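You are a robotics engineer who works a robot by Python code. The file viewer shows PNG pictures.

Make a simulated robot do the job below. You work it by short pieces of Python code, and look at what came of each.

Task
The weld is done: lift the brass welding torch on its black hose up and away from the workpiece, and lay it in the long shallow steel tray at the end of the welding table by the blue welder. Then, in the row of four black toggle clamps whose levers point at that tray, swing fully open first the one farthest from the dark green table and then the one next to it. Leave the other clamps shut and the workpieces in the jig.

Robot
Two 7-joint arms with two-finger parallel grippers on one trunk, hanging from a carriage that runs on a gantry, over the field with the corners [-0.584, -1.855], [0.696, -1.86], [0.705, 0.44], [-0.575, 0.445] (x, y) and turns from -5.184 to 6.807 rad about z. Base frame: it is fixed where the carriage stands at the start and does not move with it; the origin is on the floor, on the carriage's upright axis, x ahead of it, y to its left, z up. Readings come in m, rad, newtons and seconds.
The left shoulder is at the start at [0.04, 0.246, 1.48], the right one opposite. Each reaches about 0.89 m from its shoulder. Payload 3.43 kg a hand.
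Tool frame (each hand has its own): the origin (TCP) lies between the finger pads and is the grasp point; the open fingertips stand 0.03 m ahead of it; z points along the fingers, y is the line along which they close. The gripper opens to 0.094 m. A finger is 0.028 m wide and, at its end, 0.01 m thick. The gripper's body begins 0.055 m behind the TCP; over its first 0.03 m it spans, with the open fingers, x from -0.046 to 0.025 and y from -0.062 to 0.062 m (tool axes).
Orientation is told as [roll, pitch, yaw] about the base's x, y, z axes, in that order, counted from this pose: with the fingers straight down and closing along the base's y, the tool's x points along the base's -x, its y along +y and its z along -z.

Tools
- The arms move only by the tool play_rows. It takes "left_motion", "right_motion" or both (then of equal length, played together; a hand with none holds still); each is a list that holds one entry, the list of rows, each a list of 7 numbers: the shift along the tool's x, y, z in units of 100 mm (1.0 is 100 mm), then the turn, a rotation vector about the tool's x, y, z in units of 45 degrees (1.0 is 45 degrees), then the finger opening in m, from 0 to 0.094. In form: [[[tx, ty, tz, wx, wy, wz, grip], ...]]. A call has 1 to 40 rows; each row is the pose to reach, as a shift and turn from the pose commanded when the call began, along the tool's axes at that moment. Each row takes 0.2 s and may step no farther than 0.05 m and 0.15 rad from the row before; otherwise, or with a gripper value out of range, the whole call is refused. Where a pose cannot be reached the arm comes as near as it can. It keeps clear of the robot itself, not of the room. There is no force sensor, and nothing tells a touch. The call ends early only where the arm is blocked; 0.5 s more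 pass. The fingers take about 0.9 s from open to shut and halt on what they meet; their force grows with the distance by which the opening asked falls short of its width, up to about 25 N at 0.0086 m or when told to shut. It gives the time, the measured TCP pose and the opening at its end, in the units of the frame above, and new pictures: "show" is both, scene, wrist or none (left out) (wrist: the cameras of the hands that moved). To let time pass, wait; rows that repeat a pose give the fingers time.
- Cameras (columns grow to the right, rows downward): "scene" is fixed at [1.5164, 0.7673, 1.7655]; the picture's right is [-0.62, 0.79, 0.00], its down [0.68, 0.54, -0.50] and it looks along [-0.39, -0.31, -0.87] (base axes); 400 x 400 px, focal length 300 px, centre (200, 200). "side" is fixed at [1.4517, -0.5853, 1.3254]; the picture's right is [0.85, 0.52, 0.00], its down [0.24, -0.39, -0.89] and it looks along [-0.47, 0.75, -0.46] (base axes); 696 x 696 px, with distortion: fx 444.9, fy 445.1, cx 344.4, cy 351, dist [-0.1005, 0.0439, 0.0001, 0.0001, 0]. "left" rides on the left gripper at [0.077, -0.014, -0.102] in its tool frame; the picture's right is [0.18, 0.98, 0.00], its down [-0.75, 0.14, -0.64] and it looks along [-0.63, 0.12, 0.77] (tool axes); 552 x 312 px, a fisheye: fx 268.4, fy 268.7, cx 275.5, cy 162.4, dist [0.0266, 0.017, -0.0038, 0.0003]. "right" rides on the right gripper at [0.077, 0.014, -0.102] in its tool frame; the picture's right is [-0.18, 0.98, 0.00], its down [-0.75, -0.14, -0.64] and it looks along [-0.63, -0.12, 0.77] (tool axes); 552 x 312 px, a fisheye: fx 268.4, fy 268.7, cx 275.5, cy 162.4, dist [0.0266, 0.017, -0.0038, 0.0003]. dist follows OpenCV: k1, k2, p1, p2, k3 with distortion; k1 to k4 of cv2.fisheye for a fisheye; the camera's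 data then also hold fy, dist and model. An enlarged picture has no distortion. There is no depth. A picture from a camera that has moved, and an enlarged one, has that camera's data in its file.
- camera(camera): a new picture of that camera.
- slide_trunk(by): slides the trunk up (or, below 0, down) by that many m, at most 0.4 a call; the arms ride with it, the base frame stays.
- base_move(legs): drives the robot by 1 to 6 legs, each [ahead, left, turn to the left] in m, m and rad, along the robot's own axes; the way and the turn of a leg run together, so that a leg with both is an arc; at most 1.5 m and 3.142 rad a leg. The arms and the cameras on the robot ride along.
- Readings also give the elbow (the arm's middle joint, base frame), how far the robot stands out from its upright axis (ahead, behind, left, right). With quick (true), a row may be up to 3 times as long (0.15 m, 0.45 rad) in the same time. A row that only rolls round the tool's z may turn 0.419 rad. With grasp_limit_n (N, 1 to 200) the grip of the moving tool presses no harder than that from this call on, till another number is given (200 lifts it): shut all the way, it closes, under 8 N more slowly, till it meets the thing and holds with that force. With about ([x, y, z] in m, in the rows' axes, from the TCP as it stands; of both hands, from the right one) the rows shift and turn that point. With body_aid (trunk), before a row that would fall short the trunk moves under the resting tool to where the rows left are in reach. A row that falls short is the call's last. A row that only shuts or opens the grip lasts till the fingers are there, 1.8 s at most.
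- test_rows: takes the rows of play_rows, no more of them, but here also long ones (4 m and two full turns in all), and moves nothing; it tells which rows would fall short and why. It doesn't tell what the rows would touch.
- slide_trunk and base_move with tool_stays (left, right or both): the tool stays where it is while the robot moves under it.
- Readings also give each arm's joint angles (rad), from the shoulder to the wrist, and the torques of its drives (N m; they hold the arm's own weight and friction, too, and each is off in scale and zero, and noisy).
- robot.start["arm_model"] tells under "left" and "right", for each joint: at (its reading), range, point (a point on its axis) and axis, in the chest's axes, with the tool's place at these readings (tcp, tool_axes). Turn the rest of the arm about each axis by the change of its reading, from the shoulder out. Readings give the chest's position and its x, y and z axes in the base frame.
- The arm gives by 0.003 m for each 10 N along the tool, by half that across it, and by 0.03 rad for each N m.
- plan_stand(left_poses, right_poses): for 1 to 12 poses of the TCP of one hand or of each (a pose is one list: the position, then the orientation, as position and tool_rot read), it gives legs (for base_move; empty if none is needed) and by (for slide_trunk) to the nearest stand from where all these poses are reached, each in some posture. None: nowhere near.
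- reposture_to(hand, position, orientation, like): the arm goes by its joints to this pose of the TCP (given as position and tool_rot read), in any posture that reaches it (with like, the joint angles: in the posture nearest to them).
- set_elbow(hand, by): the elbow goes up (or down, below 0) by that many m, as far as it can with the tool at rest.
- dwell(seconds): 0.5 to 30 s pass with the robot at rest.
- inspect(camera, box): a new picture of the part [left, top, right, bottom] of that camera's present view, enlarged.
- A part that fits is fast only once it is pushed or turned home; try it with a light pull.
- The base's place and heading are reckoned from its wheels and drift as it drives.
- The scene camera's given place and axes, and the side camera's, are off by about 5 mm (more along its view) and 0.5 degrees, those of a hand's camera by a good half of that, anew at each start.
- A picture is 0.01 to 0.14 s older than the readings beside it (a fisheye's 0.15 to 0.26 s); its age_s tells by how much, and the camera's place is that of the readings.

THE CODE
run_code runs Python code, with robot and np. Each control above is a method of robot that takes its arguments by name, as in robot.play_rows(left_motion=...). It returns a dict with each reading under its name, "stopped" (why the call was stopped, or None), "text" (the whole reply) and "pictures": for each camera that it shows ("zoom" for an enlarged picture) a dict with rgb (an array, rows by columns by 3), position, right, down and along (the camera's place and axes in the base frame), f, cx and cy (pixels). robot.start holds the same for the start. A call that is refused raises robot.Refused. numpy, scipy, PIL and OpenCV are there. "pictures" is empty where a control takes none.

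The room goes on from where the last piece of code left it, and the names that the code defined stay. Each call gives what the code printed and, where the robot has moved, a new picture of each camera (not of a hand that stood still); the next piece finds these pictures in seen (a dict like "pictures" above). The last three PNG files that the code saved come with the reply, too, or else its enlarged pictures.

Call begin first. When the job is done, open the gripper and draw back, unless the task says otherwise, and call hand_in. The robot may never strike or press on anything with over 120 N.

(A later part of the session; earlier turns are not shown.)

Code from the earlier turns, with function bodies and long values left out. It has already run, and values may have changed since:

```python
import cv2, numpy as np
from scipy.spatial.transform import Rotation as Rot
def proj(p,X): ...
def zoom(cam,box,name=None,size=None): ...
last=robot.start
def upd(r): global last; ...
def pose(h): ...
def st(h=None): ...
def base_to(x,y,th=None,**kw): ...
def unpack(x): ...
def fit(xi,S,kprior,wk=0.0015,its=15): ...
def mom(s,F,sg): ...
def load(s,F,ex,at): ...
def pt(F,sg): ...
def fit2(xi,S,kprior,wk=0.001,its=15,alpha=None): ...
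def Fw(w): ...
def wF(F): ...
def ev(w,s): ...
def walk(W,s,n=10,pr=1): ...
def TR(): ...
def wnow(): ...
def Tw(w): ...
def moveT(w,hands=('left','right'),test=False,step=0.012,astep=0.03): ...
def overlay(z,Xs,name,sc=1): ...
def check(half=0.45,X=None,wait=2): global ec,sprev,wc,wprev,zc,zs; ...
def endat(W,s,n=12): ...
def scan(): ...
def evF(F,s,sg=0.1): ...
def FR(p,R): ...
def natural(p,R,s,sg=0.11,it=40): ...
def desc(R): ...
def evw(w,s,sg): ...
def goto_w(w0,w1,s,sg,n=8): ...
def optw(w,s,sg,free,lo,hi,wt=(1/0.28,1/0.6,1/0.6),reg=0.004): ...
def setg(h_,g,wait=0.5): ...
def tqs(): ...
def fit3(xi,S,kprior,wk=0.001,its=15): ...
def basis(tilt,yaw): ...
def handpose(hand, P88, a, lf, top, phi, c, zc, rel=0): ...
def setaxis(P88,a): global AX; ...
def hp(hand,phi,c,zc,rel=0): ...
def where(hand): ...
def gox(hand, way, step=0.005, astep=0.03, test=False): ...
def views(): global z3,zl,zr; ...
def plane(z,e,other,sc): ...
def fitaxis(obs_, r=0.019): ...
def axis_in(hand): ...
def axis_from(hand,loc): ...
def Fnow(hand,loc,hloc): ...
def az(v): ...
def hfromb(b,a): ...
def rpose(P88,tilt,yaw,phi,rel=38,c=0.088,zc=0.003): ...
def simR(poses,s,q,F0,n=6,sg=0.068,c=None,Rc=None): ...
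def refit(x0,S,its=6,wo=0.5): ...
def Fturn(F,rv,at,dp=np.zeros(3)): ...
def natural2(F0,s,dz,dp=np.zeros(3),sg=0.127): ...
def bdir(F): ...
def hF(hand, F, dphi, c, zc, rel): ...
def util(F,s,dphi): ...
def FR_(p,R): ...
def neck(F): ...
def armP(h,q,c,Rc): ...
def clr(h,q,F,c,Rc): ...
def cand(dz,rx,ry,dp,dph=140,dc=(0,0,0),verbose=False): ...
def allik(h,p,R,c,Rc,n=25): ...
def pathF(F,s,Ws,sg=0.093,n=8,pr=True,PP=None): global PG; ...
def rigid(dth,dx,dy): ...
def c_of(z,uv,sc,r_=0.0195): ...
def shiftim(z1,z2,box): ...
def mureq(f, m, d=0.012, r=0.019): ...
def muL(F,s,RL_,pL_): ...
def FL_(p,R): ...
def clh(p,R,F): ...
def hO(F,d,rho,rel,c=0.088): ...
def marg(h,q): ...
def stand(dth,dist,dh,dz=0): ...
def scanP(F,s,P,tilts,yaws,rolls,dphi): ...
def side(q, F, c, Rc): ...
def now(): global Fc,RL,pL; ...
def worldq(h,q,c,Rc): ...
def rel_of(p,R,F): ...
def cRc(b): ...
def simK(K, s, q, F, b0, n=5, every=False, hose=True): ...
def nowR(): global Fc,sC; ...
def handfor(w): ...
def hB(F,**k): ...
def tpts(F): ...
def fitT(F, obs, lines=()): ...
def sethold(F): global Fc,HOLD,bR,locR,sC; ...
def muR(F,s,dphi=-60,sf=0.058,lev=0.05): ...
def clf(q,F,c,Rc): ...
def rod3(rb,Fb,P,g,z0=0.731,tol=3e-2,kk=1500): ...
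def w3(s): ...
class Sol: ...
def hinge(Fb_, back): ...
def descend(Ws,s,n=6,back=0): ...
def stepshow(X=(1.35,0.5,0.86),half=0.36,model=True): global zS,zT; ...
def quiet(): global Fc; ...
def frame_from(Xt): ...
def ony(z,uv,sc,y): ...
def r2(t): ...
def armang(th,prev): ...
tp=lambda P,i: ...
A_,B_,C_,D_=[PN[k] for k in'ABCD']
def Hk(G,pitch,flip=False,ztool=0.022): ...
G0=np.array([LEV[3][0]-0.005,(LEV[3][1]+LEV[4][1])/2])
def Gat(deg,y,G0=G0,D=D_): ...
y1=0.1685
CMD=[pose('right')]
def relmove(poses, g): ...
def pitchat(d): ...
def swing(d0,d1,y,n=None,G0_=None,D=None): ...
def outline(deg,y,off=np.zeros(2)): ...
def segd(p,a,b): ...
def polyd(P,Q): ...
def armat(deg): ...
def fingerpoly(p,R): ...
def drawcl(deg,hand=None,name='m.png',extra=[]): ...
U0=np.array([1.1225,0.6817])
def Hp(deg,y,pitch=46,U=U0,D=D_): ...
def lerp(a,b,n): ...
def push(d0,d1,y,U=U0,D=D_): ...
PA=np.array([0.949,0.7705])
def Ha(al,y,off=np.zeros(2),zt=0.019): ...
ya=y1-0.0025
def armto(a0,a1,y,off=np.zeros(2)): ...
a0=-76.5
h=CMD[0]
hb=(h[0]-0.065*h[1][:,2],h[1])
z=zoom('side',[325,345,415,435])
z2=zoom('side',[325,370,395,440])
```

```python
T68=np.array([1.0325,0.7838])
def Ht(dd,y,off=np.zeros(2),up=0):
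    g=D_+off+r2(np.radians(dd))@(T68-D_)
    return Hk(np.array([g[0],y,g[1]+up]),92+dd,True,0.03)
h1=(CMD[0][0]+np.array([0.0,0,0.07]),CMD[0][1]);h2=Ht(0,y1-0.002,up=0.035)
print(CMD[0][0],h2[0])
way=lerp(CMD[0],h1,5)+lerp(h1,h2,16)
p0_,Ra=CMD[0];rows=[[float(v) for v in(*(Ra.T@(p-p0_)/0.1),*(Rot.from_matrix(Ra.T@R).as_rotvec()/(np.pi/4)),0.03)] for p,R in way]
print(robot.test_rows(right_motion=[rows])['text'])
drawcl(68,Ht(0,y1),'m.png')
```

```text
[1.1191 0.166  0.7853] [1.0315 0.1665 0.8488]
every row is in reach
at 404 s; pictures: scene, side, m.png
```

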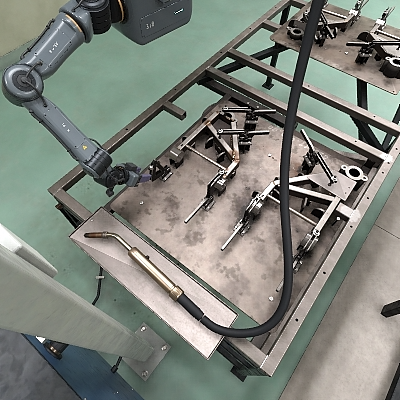

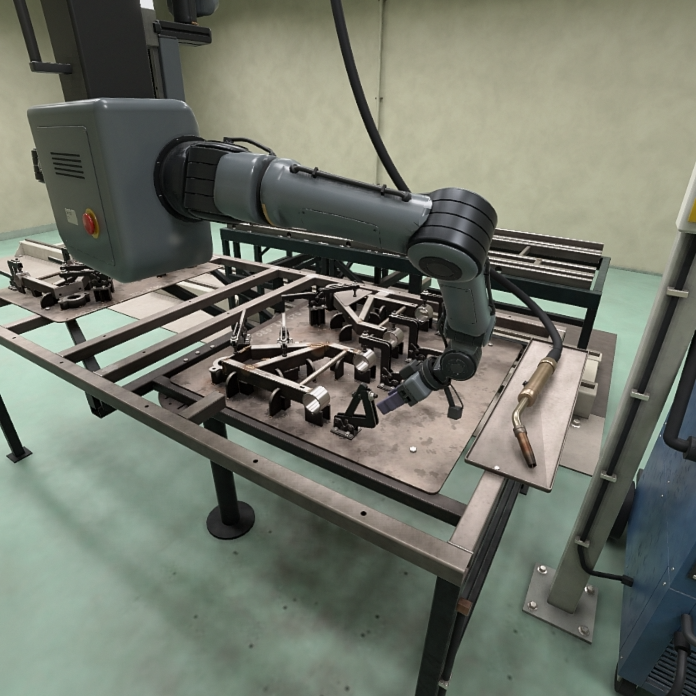

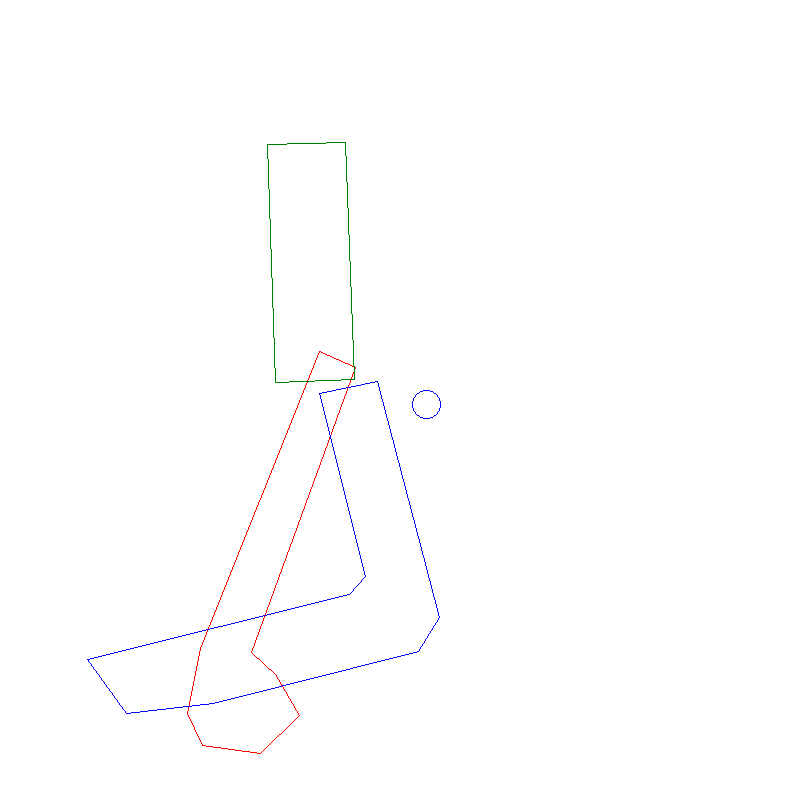

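```python
T68=np.array([1.0345,0.7838])
print(relmove(way,0.028))
print(relmove(lerp(CMD[0],Ht(0,y1-0.002,up=0.006),6),0.028));st()
z=zoom('side',[325,345,415,435]); overlay(z,outline(68,y1),'z1.png',1)
```

```text
[-0.0012  0.0009 -0.0011]
[-0.0011  0.0006  0.0009]
left pos [-0.1218  0.5517  1.1703] rpy [ 1.393 -0.891  0.673] open 0.0714 
  q [2.395, 1.604, -2.517, 1.087, -0.002, -0.197, 0.958] tq [9.03, -17.2, 8.88, -0.29, 2.08, -0.07, -0.01] elb [0.1253, 0.062, 1.2338]
right pos [1.0324 0.1671 0.8207] rpy [ 0.     0.034 -3.141] open 0.0279 
  q [1.503, 1.037, -2.098, 2.176, -1.119, -0.37, 0.902] tq [14.59, 0.55, 6.28, 3.51, -0.06, 0.22, -0.01] elb [1.248, 0.0431, 1.2153]
  t 411.1 base [0.6906, -0.0989, 1.402] chest [0.6899, -0.0997, 1.2461] stopped None
at 411 s; pictures: scene, right, side, z1.png
```

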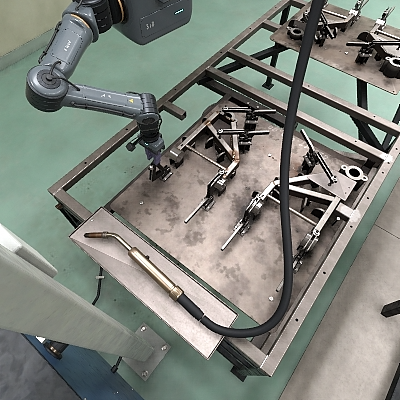

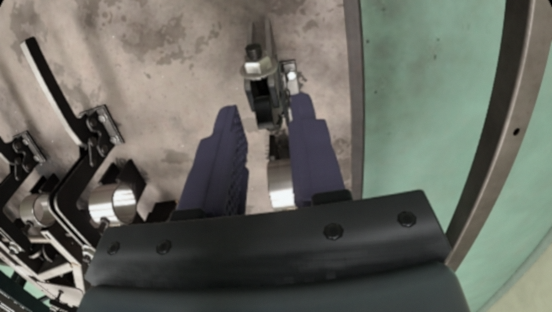

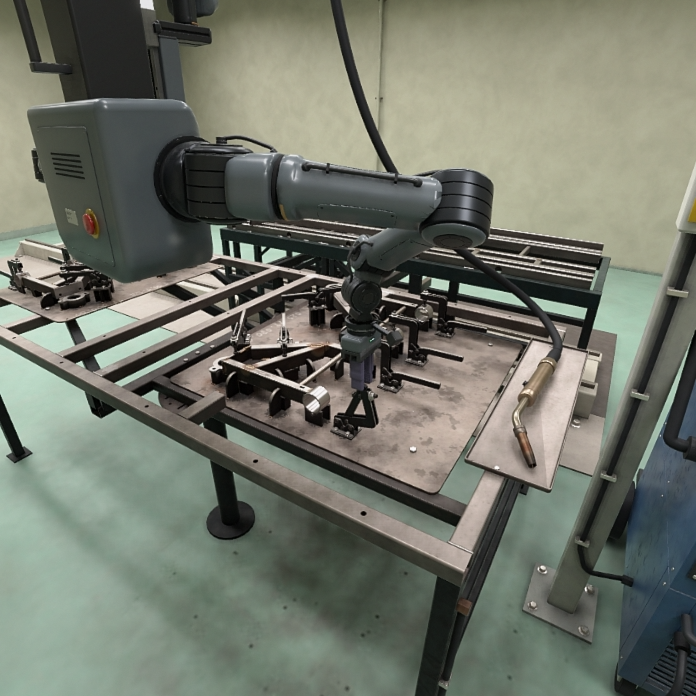

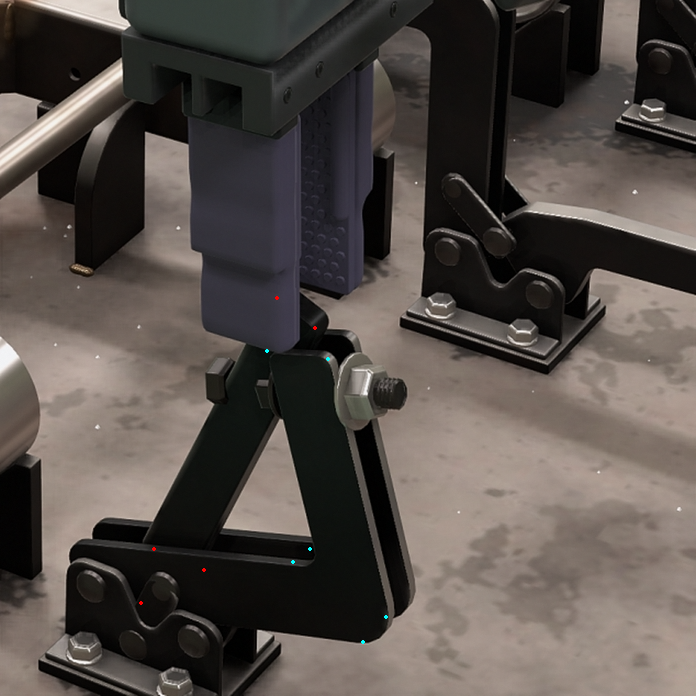

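```python
yt=y1-0.001
print(relmove(lerp(CMD[0],Ht(0,yt),3),0.028))
print(relmove([CMD[0]],0.0)); upd(robot.dwell(seconds=0.5)); print(pose('right')[0],last['right_opening'],last['right_joint torques'])
zb=zoom('side',[325,345,415,435])
def tipto(d0,d1,y,off=np.zeros(2)):
    dev=relmove([Ht(d,y,off) for d in np.linspace(d0,d1,3)[1:]],0.0)
    print(d1,'dev mm',(dev*1000).round(1),'open',last['right_opening'],'tq',last['right_joint torques']);return dev
t0=0
for t1 in (1,2,3):
    dv=tipto(t0,t1,yt);t0=t1
    if dv[0]>0.0045: break
z=zoom('side',[325,345,415,435]); overlay(z,outline(68,y1),'z1.png',1)
```

```text
[-0.0024  0.0007 -0.0003]
[-0.0024  0.001  -0.0003]
[1.0311 0.1686 0.8135] 0.0093 [13.99, -0.02, 5.9, 3.51, -0.22, 0.31, 0.0]
1 dev mm [-0.3  1.1 -0.6] open 0.0094 tq [14.11, -0.08, 6.57, 4.18, 0.21, 0.59, -0.08]
2 dev mm [ 2.   0.9 -0.7] open 0.0094 tq [14.22, -1.0, 7.18, 6.9, 0.63, 1.34, 0.04]
3 dev mm [ 5.5  1.7 -1. ] open 0.0094 tq [14.11, -1.85, 7.96, 8.47, 1.17, 2.08, -0.15]
at 415 s; pictures: scene, right, side, z1.png
```

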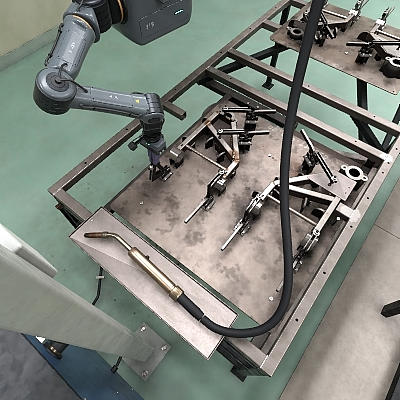

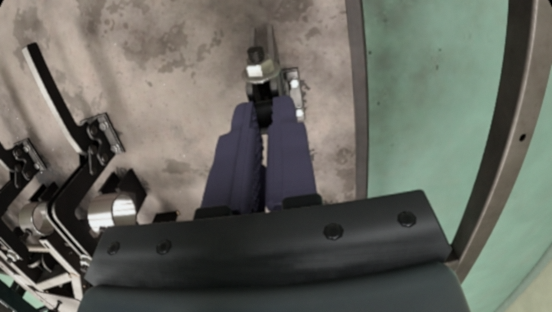

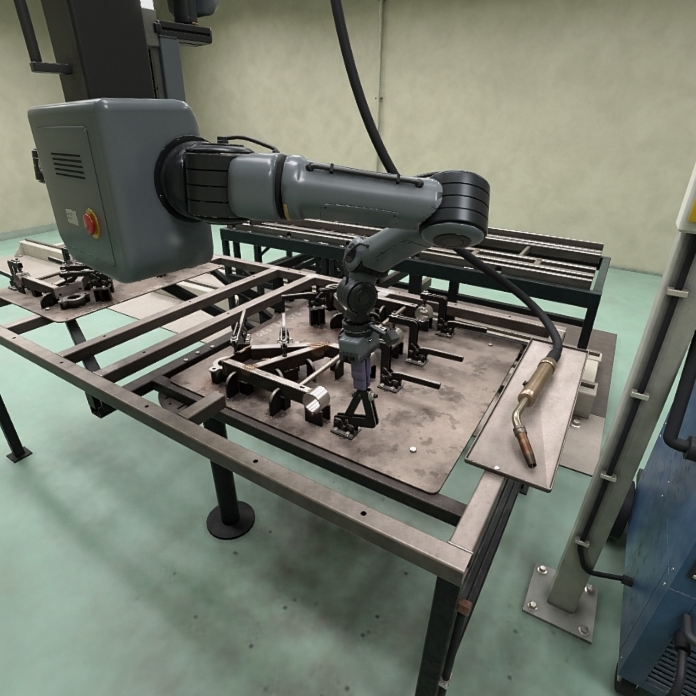

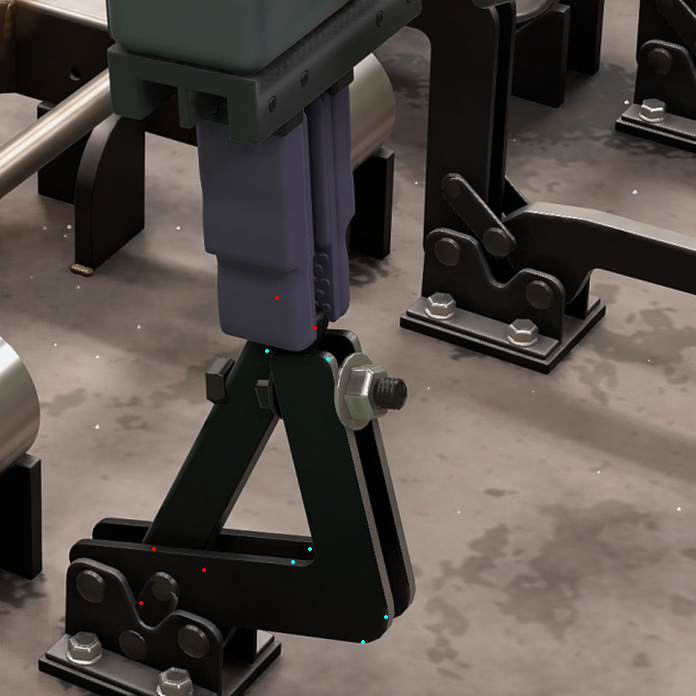

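```python
tipto(3,2,yt)
print(relmove([CMD[0]],0.018)); upd(robot.dwell(seconds=0.5)); print(relmove([CMD[0]],0.035))
h=(CMD[0][0]+np.array([0,0,0.05]),CMD[0][1]);h2=Hk(np.array([1.13,y1,0.89]),70,True,0.021)
print(relmove(lerp(CMD[0],h,6)+lerp(h,h2,12),0.04));st()
z=zoom('side',[325,345,415,435]); overlay(z,outline(68,y1),'z1.png',1)
zc2=zoom('side',[365,330,445,410],'z2.png')
z3=zoom('side',[200,200,640,640],'z3.png')
```

```text
2 dev mm [ 3.3  1.6 -0.8] open 0.0094 tq [15.22, -1.19, 7.86, 6.0, 0.88, 1.64, -0.01]
[-0.0012  0.003   0.0011]
[-0.0009  0.0028  0.0011]
[-0.0012  0.0014  0.0001]
left pos [-0.122   0.5524  1.1702] rpy [ 1.391 -0.891  0.676] open 0.0714 
  q [2.388, 1.6, -2.525, 1.086, 0.01, -0.197, 0.967] tq [9.09, -17.44, 9.07, -0.31, 2.1, -0.12, -0.05] elb [0.1221, 0.0596, 1.2398]
right pos [1.136  0.1698 0.9098] rpy [-0.002 -0.351  3.138] open 0.0404 
  q [1.667, 1.494, -1.951, 2.007, -1.192, 0.22, 0.337] tq [9.79, -1.69, 7.95, 1.47, 0.24, 0.56, 0.04] elb [1.2811, -0.1025, 1.2441]
  t 422.1 base [0.6906, -0.0989, 1.402] chest [0.6898, -0.0977, 1.249] stopped None
at 422 s; pictures: scene, right, side, z1.png, z2.png, z3.png
```

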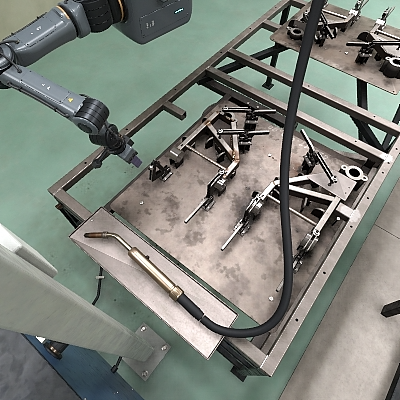

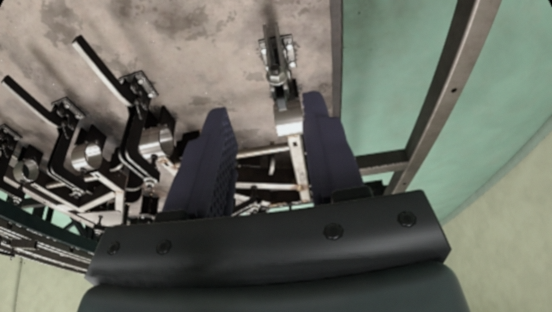

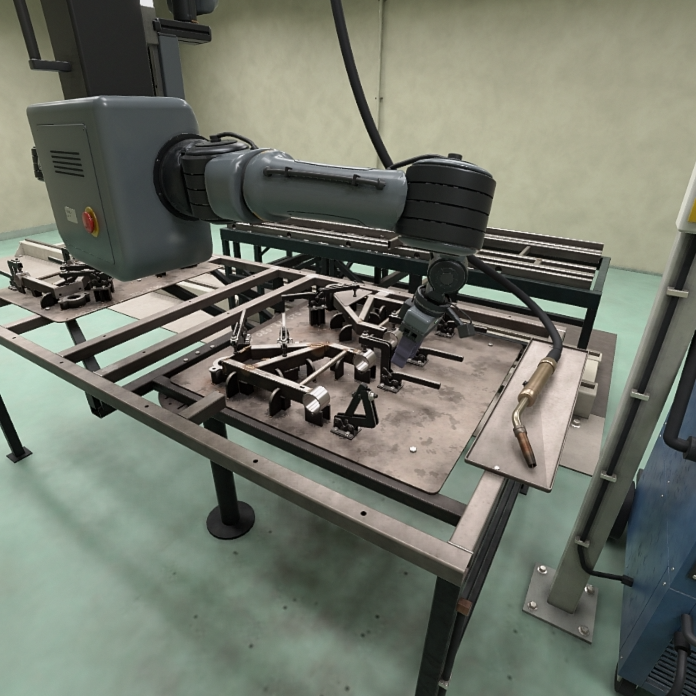

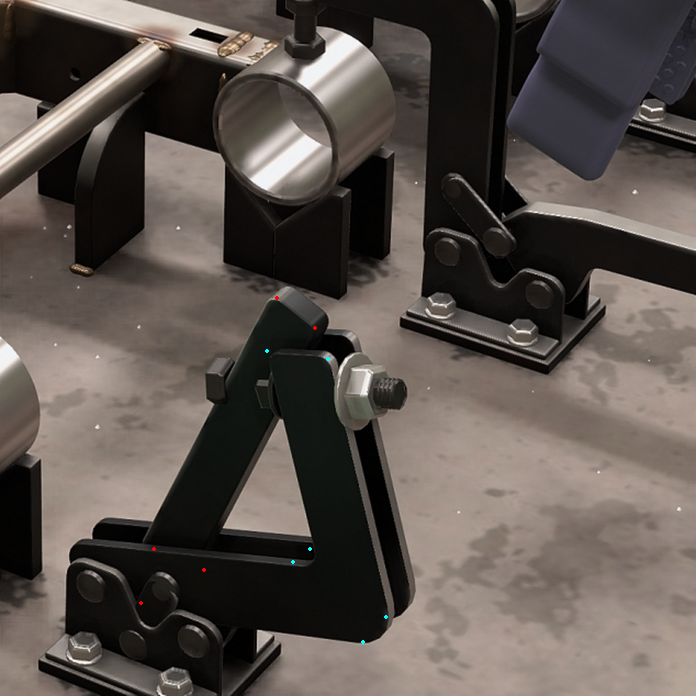

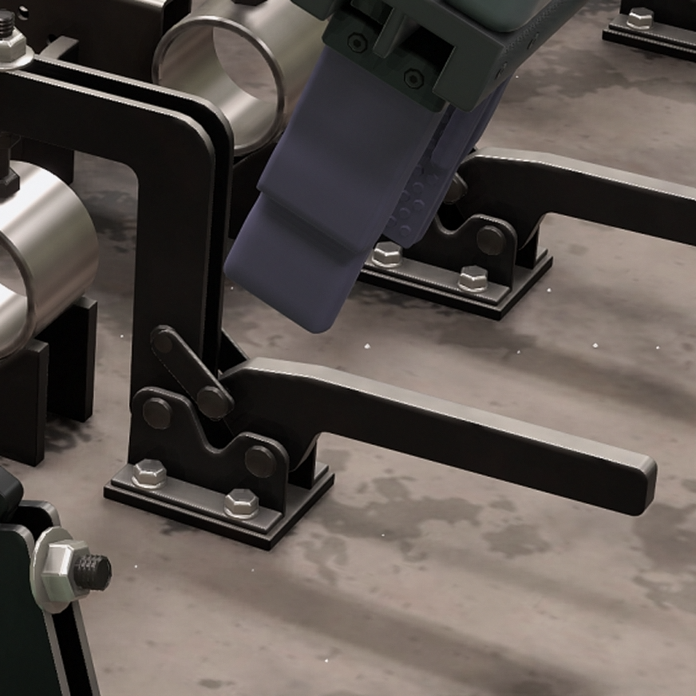

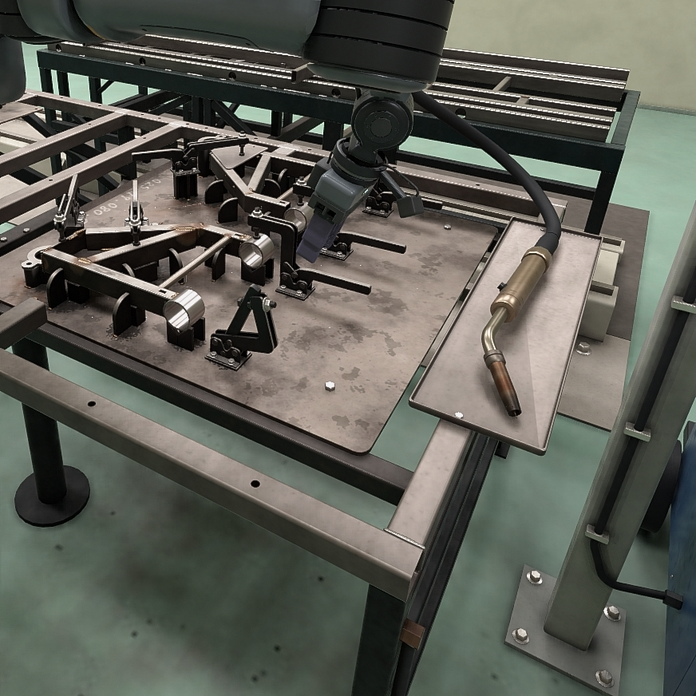

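```python
def rayz(zp,uv,zz):
    d=np.array(zp['along'])+np.array(zp['right'])*(uv[0]-zp['cx'])/zp['f']+np.array(zp['down'])*(uv[1]-zp['cy'])/zp['f']
    p=np.array(zp['position']);return p+d*(zz-p[2])/d[2]
print(z['rgb'].shape,zc2['rgb'].shape)
for nm,u1,u2,zz in (('A',(89,585),(156,412),0.6763),('D',(192,640),(259,461),0.669),('boltL',(84,645),(149,468),0.656),('boltR',(175,680),(241,499),0.656),('corner',(39,661),(104,487),0.648)):
    a=rayz(z,u1,zz);b=rayz(zc2,u2,zz);print(nm,a.round(4),b.round(4),(b-a).round(4))
print('tip',rayz(zc2,(647,472),0.6966).round(4),rayz(zc2,(643,516),0.6822).round(4), 'top near edge',rayz(zc2,(340,387),0.696).round(4))
overlay(zc2,outline(0.01,0.3685),'z2.png',1)
```

```text
(696, 696, 3) (696, 696, 3)
A [0.9755 0.1507 0.6763] [0.9778 0.3917 0.6763] [0.0023 0.241  0.    ]
D [1.0127 0.1519 0.669 ] [1.0151 0.3927 0.669 ] [0.0024 0.2409 0.    ]
boltL [0.9763 0.1463 0.656 ] [0.9775 0.3891 0.656 ] [0.0012 0.2428 0.    ]
boltR [1.0099 0.1463 0.656 ] [1.0118 0.3878 0.656 ] [0.0018 0.2415 0.    ]
corner [0.9628 0.1406 0.648 ] [0.9646 0.3823 0.648 ] [0.0018 0.2417 0.    ]
tip [1.1385 0.4088 0.6966] [1.1396 0.4063 0.6822] top near edge [1.0354 0.407  0.696 ]
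at 422 s; pictures: z2.png
```

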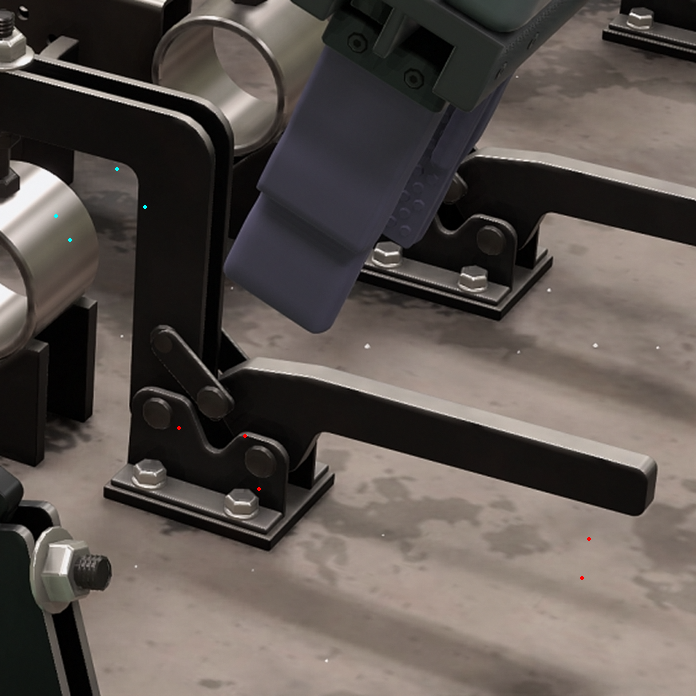

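```python
y2=0.410;off2=np.array([0.002,0.0]);G2=G0+off2;D2=D_+off2
r=base_to(0.689,0.08);print(r['text'][:1500])
st()
```

```text
t: 424.2
left_position: [-0.1227, 0.7308, 1.1718]
left_tool_rot: [1.393, -0.892, 0.673]
left_opening: 0.0714
left_joint angles: [2.389, 1.6, -2.525, 1.086, 0.01, -0.197, 0.967]
left_joint torques: [9.36, -17.05, 9.3, -0.63, 2.08, -0.08, 0.01]
left_elbow: [0.123, 0.2408, 1.2385]
right_position: [1.1345, 0.3477, 0.9103]
right_tool_rot: [-0.002, -0.349, 3.138]
right_opening: 0.0404
right_joint angles: [1.665, 1.492, -1.951, 2.009, -1.19, 0.218, 0.34]
right_joint torques: [10.23, -0.81, 8.05, 1.5, 0.17, 0.63, -0.04]
right_elbow: [1.2794, 0.0736, 1.241]
trunk travel left (down, up): [-0.402, 0.379]
robot x, y, heading: [0.6898, 0.0838, 1.4]
stands out: [0.556, 0.094, 0.964, 0.651]
chest position: [0.6888, 0.0806, 1.249]
chest axes: [[0.168, 0.9858, 0.0], [-0.9858, 0.168, 0.0], [0.0, 0.0, 1.0]]
left pos [-0.1227  0.7308  1.1718] rpy [ 1.393 -0.892  0.673] open 0.0714 
  q [2.389, 1.6, -2.525, 1.086, 0.01, -0.197, 0.967] tq [9.36, -17.05, 9.3, -0.63, 2.08, -0.08, 0.01] elb [0.123, 0.2408, 1.2385]
right pos [1.1345 0.3477 0.9103] rpy [-0.002 -0.349  3.138] open 0.0404 
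  q [1.665, 1.492, -1.951, 2.009, -1.19, 0.218, 0.34] tq [10.23, -0.81, 8.05, 1.5, 0.17, 0.63, -0.04] elb [1.2794, 0.0736, 1.241]
  t 424.2 base [0.6898, 0.0838, 1.4] chest [0.6888, 0.0806, 1.249] stopped None
at 424 s; pictures: scene, right, left, side
```

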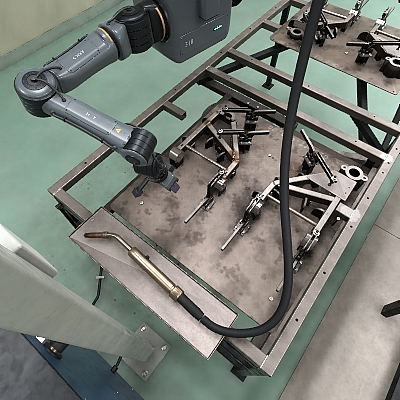

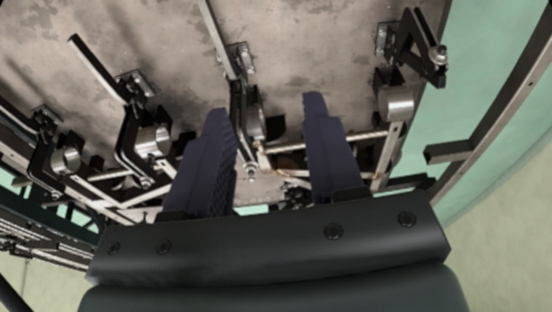

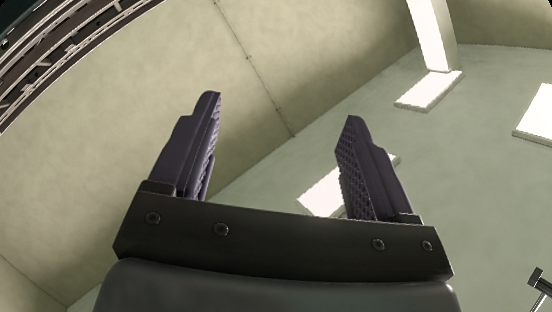

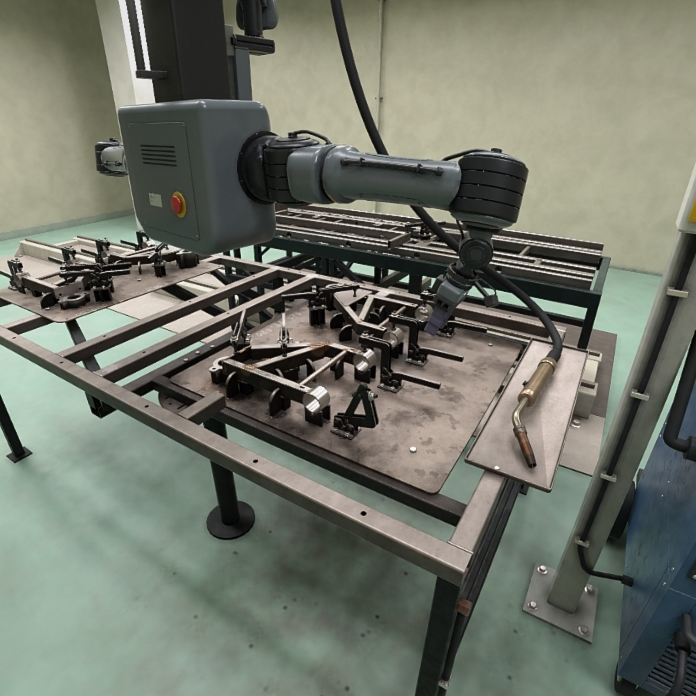

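```python
h=Hk(Gat(0,y2,G2,D2),63,True,0.021+0.075);print(h[0])
hm=(np.array([1.16,y2,0.86]),h[1])
gox('right',[(hm[0],hm[1],0.04),(h[0],h[1],0.04)],step=0.008,test=True)
gox('right',[(hm[0],hm[1],0.04),(h[0],h[1],0.04)],step=0.008);st()
pr=robot.camera(camera='right')['pictures']['right']
X=np.array([[1.1394,y2-0.0047,0.6966],[1.1394,y2+0.0047,0.6966],[1.1388,y2-0.0047,0.6822],[1.1388,y2+0.0047,0.6822],[1.025,y2,0.696]])
uv=np.array([proj(pr,x) for x in X]);print(uv)
c=uv[:4].mean(0);zr=zoom('right',[int(c[0]-50),int(max(0,c[1]-35)),int(c[0]+50),int(max(0,c[1]-35))+100]);overlay(zr,[X],'r1.png',1)
z=zoom('side',[385,300,505,420]);p,R=pose('right')
Fg=[p+R@np.array([sx*0.014,sy*(0.02+0.01),0.03]) for sx in(-1,1) for sy in(-1,1)]
overlay(z,[X,Fg],'z1.png',1)
```

```text
[1.178  0.41   0.7749]
22 every row is in reach
left pos [-0.1227  0.7309  1.1717] rpy [ 1.393 -0.892  0.674] open 0.0714 
  q [2.386, 1.6, -2.524, 1.086, 0.01, -0.197, 0.967] tq [9.69, -17.26, 9.21, -0.4, 2.08, -0.07, 0.01] elb [0.123, 0.2408, 1.2385]
right pos [1.1793 0.4108 0.7741] rpy [ 0.004 -0.468  3.139] open 0.0404 
  q [1.391, 1.138, -2.105, 1.415, -0.803, 0.49, 0.157] tq [16.24, 2.14, 6.72, -0.16, 0.05, 0.74, 0.03] elb [1.2566, 0.1841, 1.2041]
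  t 429.2 base [0.6898, 0.084, 1.4] chest [0.6888, 0.0808, 1.2489] stopped None
[[280.2604  79.1709]
 [267.8674  81.343 ]
 [278.5591  65.9457]
 [266.6837  68.0728]
 [291.2137 146.2147]]
at 429 s; pictures: scene, right, side, r1.png, z1.png
```

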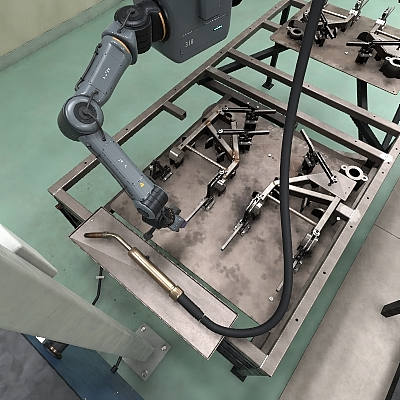

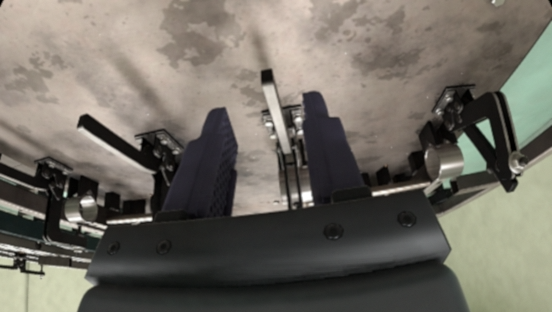

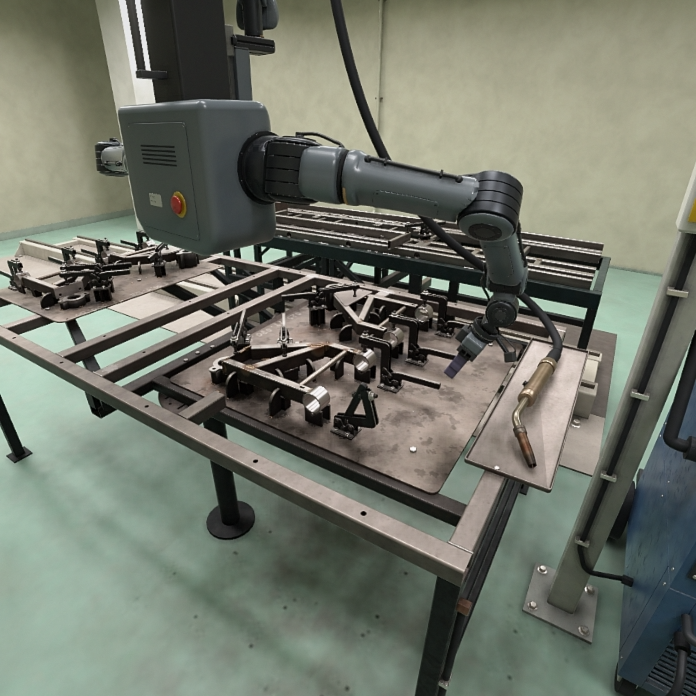

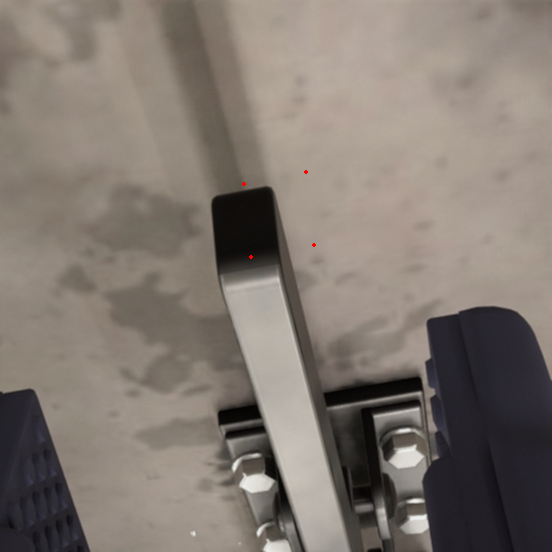

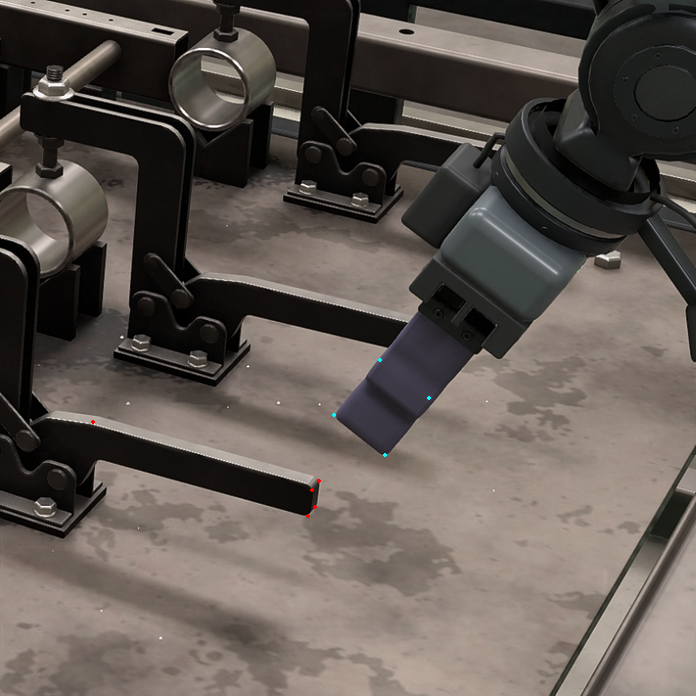

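```python
def ray(zp,uv):
    d=np.array(zp['along'])+np.array(zp['right'])*(uv[0]-zp['cx'])/zp['f']+np.array(zp['down'])*(uv[1]-zp['cy'])/zp['f'];return np.array(zp['position']),d/np.linalg.norm(d)
def tri2(rs):
    M=sum(np.eye(3)-np.outer(d,d) for p,d in rs);b=sum((np.eye(3)-np.outer(d,d))@p for p,d in rs);x=np.linalg.solve(M,b)
    return x,[np.linalg.norm((np.eye(3)-np.outer(d,d))@(x-p)) for p,d in rs]
print(tri2([ray(zr,(247,231)),ray(z,(315,498))]))
y2=0.413
h=Hk(Gat(0,y2,G2,D2),63,True,0.021)
hb=Hk(Gat(0,y2,G2,D2),63,True,0.021+0.02)
gox('right',[(hb[0],hb[1],0.035)],step=0.006)
gox('right',[(h[0],h[1],0.03)],step=0.004);st()
z=zoom('side',[385,335,475,425]);overlay(z,outline(0.01,y2,off2),'z1.png',1)
zr=zoom('right',[205,50,325,170],'r1.png')
```

```text
(array([1.1375, 0.4148, 0.6882]), [np.float64(0.0014010873438892867), np.float64(0.0014010873438889348)])
left pos [-0.1227  0.7309  1.1717] rpy [ 1.393 -0.892  0.674] open 0.0714 
  q [2.386, 1.6, -2.524, 1.086, 0.01, -0.197, 0.967] tq [8.88, -17.03, 8.97, -0.43, 2.14, -0.09, -0.02] elb [0.123, 0.2408, 1.2385]
right pos [1.144  0.4125 0.708 ] rpy [-0.005 -0.474 -3.138] open 0.0303 
  q [1.208, 1.023, -2.07, 1.332, -0.644, 0.45, 0.206] tq [16.37, 3.66, 5.71, 0.21, 0.13, 0.84, 0.0] elb [1.2381, 0.2094, 1.1631]
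  t 433.6 base [0.6898, 0.084, 1.4] chest [0.6889, 0.0808, 1.2489] stopped None
at 434 s; pictures: scene, right, side, z1.png, r1.png
```

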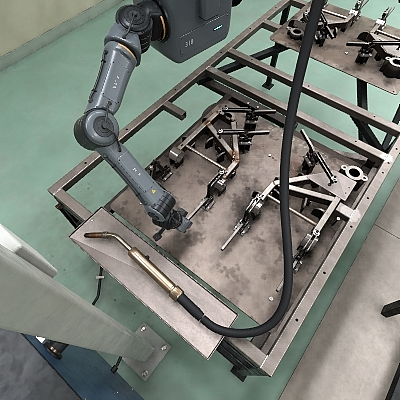

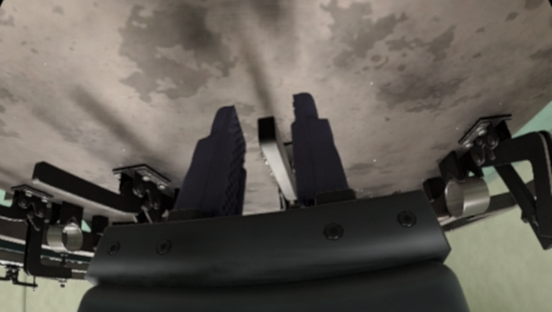

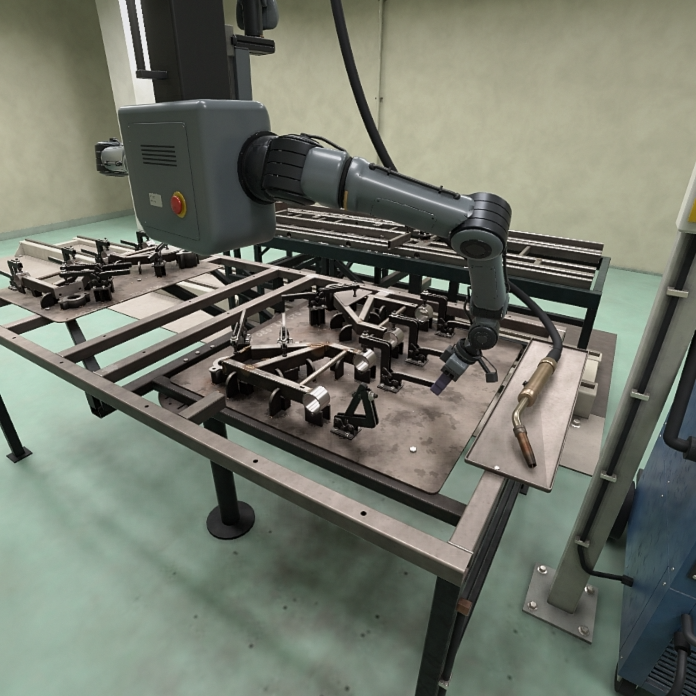

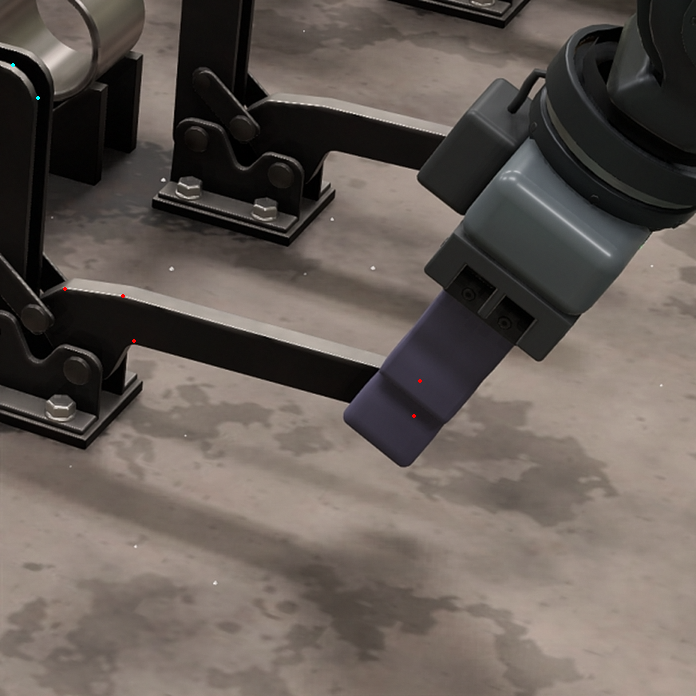

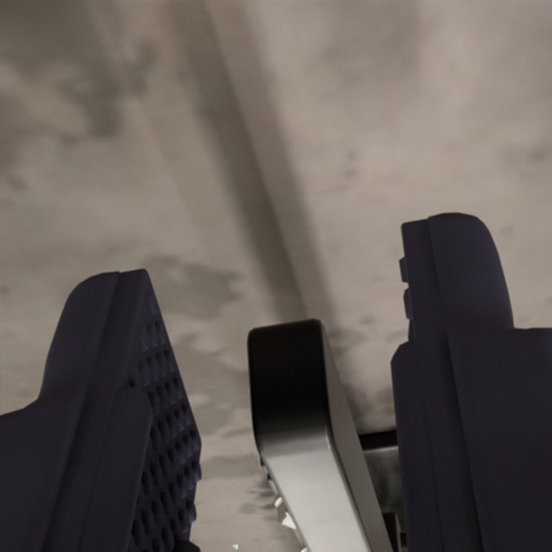

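```python
CMD[0]=h
off2=np.array([0.001,-0.0007]);G2=G0+off2;D2=D_+off2
print(relmove([Hk(Gat(0,y2,G2,D2),63,True,0.021)],0.02))
print(relmove([CMD[0]],0.0)); upd(robot.dwell(seconds=0.5)); print(pose('right')[0],last['right_opening'],last['right_joint torques'])
d0=0
for d1 in (3,6,10,15):
    dev=swing(d0,d1,y2,None,G2,D2); d0=d1
    if np.linalg.norm(dev)>0.008: break
z=zoom('side',[355,315,465,425]);overlay(z,outline(d0-1,y2,off2),'z1.png',1)
```

```text
[-0.0007 -0.0004 -0.    ]
[-0.0007  0.0001 -0.    ]
[1.1422 0.4131 0.7074] 0.0095 [14.99, 3.75, 4.66, -0.58, -0.01, 0.14, -0.02]
3 dev mm [ 2.1 -0.6 -4.6] open 0.0095 tq [19.31, 4.03, 7.47, 3.91, -0.48, 4.15, 0.01]
6 dev mm [ 0.4 -0.7 -2.2] open 0.0096 tq [17.86, 4.08, 6.48, 1.79, -0.43, 3.12, -0.13]
10 dev mm [ 0.8 -1.5 -2.9] open 0.0096 tq [17.66, 3.5, 6.99, 2.07, 0.05, 2.44, -0.15]
15 dev mm [ 1.7  0.  -2.9] open 0.0096 tq [17.01, 3.6, 6.44, 1.58, -0.26, 2.65, -0.15]
at 439 s; pictures: scene, right, side, z1.png
```

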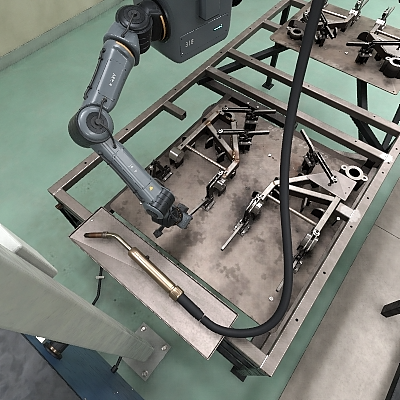

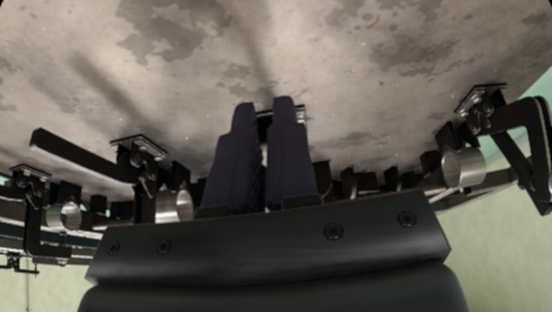

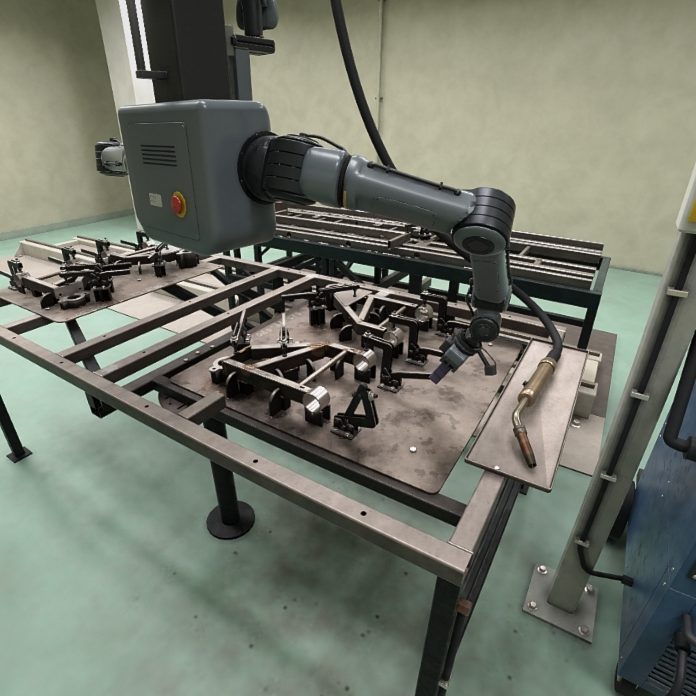

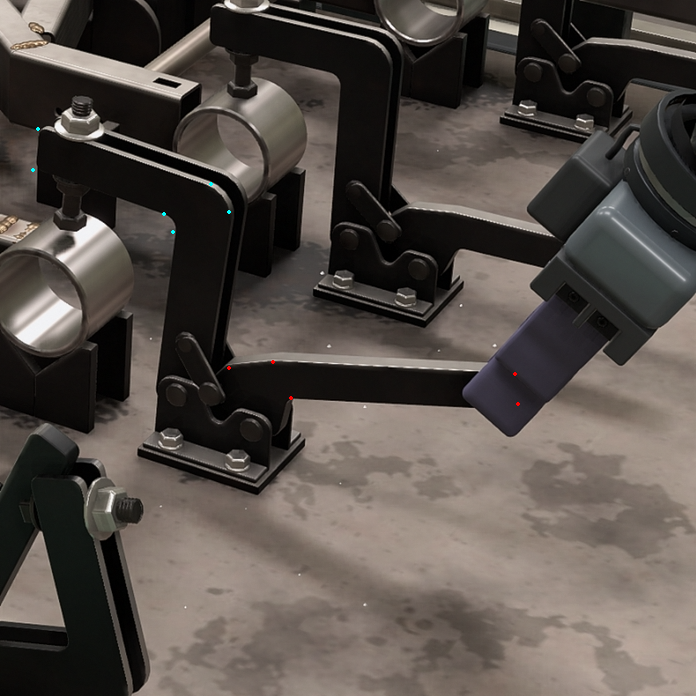

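```python
for d1 in (22,30,37,43,47,50.5):
    dev=swing(d0,d1,y2,None,G2,D2); d0=d1
    if np.linalg.norm(dev)>0.007 or last['right_opening']<0.008: break
z=zoom('side',[365,325,445,405]);overlay(z,outline(d0-0.5,y2,off2),'z1.png',1)
```

```text
22 dev mm [-0.8 -0.2 -2.8] open 0.0096 tq [15.94, 3.37, 6.87, 1.92, -0.17, 2.83, 0.01]
30 dev mm [-0.2 -0.8 -2.1] open 0.0096 tq [16.04, 3.38, 7.29, 2.68, -0.09, 2.78, 0.04]
37 dev mm [ 0.3 -0.2 -2.2] open 0.0099 tq [16.15, 3.03, 7.53, 2.02, -0.06, 3.02, -0.15]
43 dev mm [ 0.1 -0.6 -1.1] open 0.0098 tq [15.67, 3.21, 7.35, 3.14, -0.12, 2.92, 0.0]
47 dev mm [-0.  -1.2 -2.4] open 0.0098 tq [16.89, 3.17, 7.47, 2.6, -0.2, 3.34, -0.12]
50.5 dev mm [ 0.5 -0.4 -2.4] open 0.0098 tq [15.18, 3.24, 7.69, 3.92, -0.04, 3.02, -0.02]
at 446 s; pictures: scene, right, side, z1.png
```

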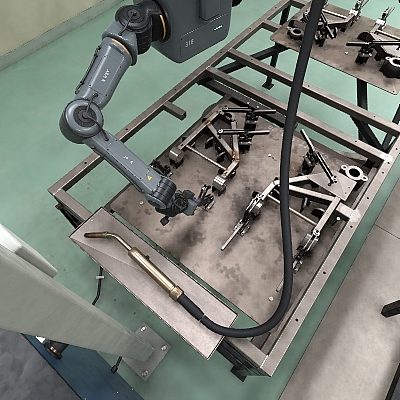

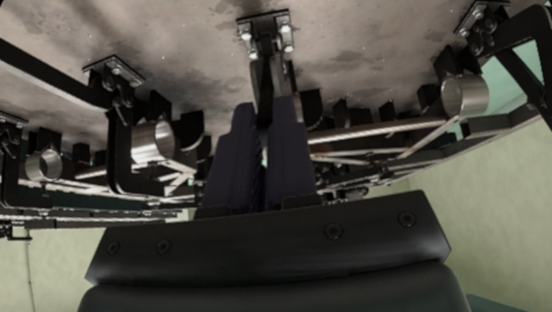

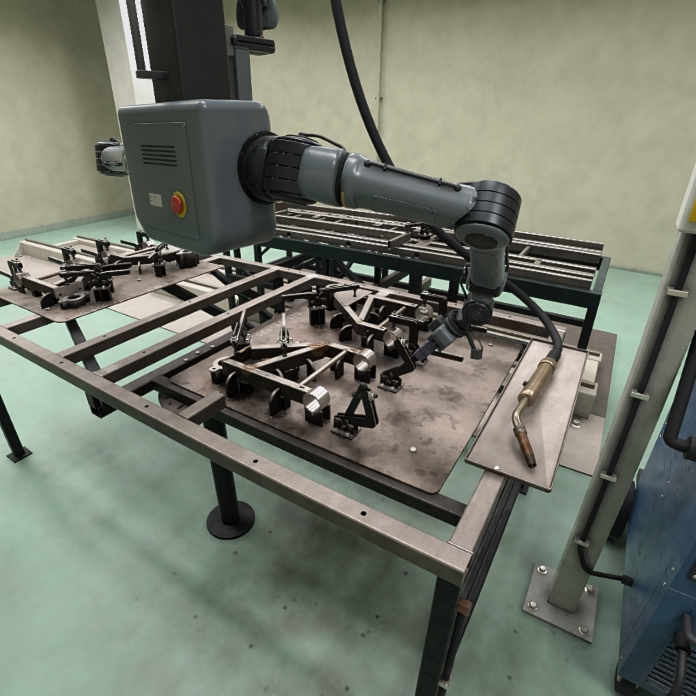

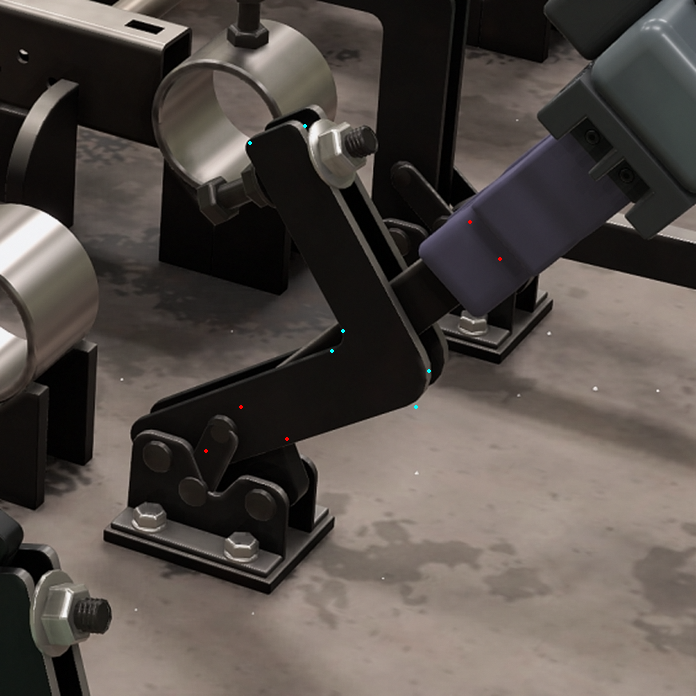

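```python
print(relmove([CMD[0]],0.016)); upd(robot.dwell(seconds=0.6))
print(relmove([CMD[0]],0.028)); upd(robot.dwell(seconds=0.5))
U2=U0+off2
h=Hp(44,y2,46,U2,D2)
print(relmove(lerp(CMD[0],h,8),0.028))
print(relmove([h],0.0)); upd(robot.dwell(seconds=0.5))
print(last['right_joint torques'],last['right_opening'])
z=zoom('side',[365,325,445,405]);overlay(z,outline(49.5,y2,off2),'z0.png',1)
p0=44
if last['right_opening']<0.002:
  for p1 in (49,52,54.5,56.5,58):
    a=push(p0,p1,y2,U2,D2);p0=p1
    if a<-0.004 or last['right_joint torques'][5]>3.2: break
z=zoom('side',[365,325,445,405]);overlay(z,outline(p0-0.5,y2,off2),'z1.png',1)
```

```text
[ 0.     -0.0028 -0.001 ]
[ 0.     -0.0029 -0.0015]
[ 0.0014 -0.0006 -0.0008]
[ 0.0013 -0.0006 -0.0009]
[15.86, 3.4, 6.36, 0.31, 0.17, 1.25, 0.0] 0.0
49 dev mm [-0.1 -2.8 -0.6] along -0.3 tq [16.06, 3.36, 6.57, 0.49, 0.14, 1.17, 0.0]
52 dev mm [-0.3 -2.1  0.3] along 0.4 tq [16.42, 3.22, 7.39, 1.69, 0.22, 1.62, 0.01]
54.5 dev mm [ 1.5 -1.3 -0.2] along -1.4 tq [16.5, 3.14, 7.32, 1.74, 0.26, 1.67, 0.01]
56.5 dev mm [ 0.5 -2.4 -0.8] along -0.8 tq [16.06, 2.89, 7.28, 1.6, 0.36, 1.59, 0.0]
58 dev mm [ 0.7 -1.8  0.5] along -0.4 tq [16.17, 2.71, 6.91, 1.14, 0.23, 1.75, -0.02]
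at 458 s; pictures: scene, right, side, z0.png, z1.png
```

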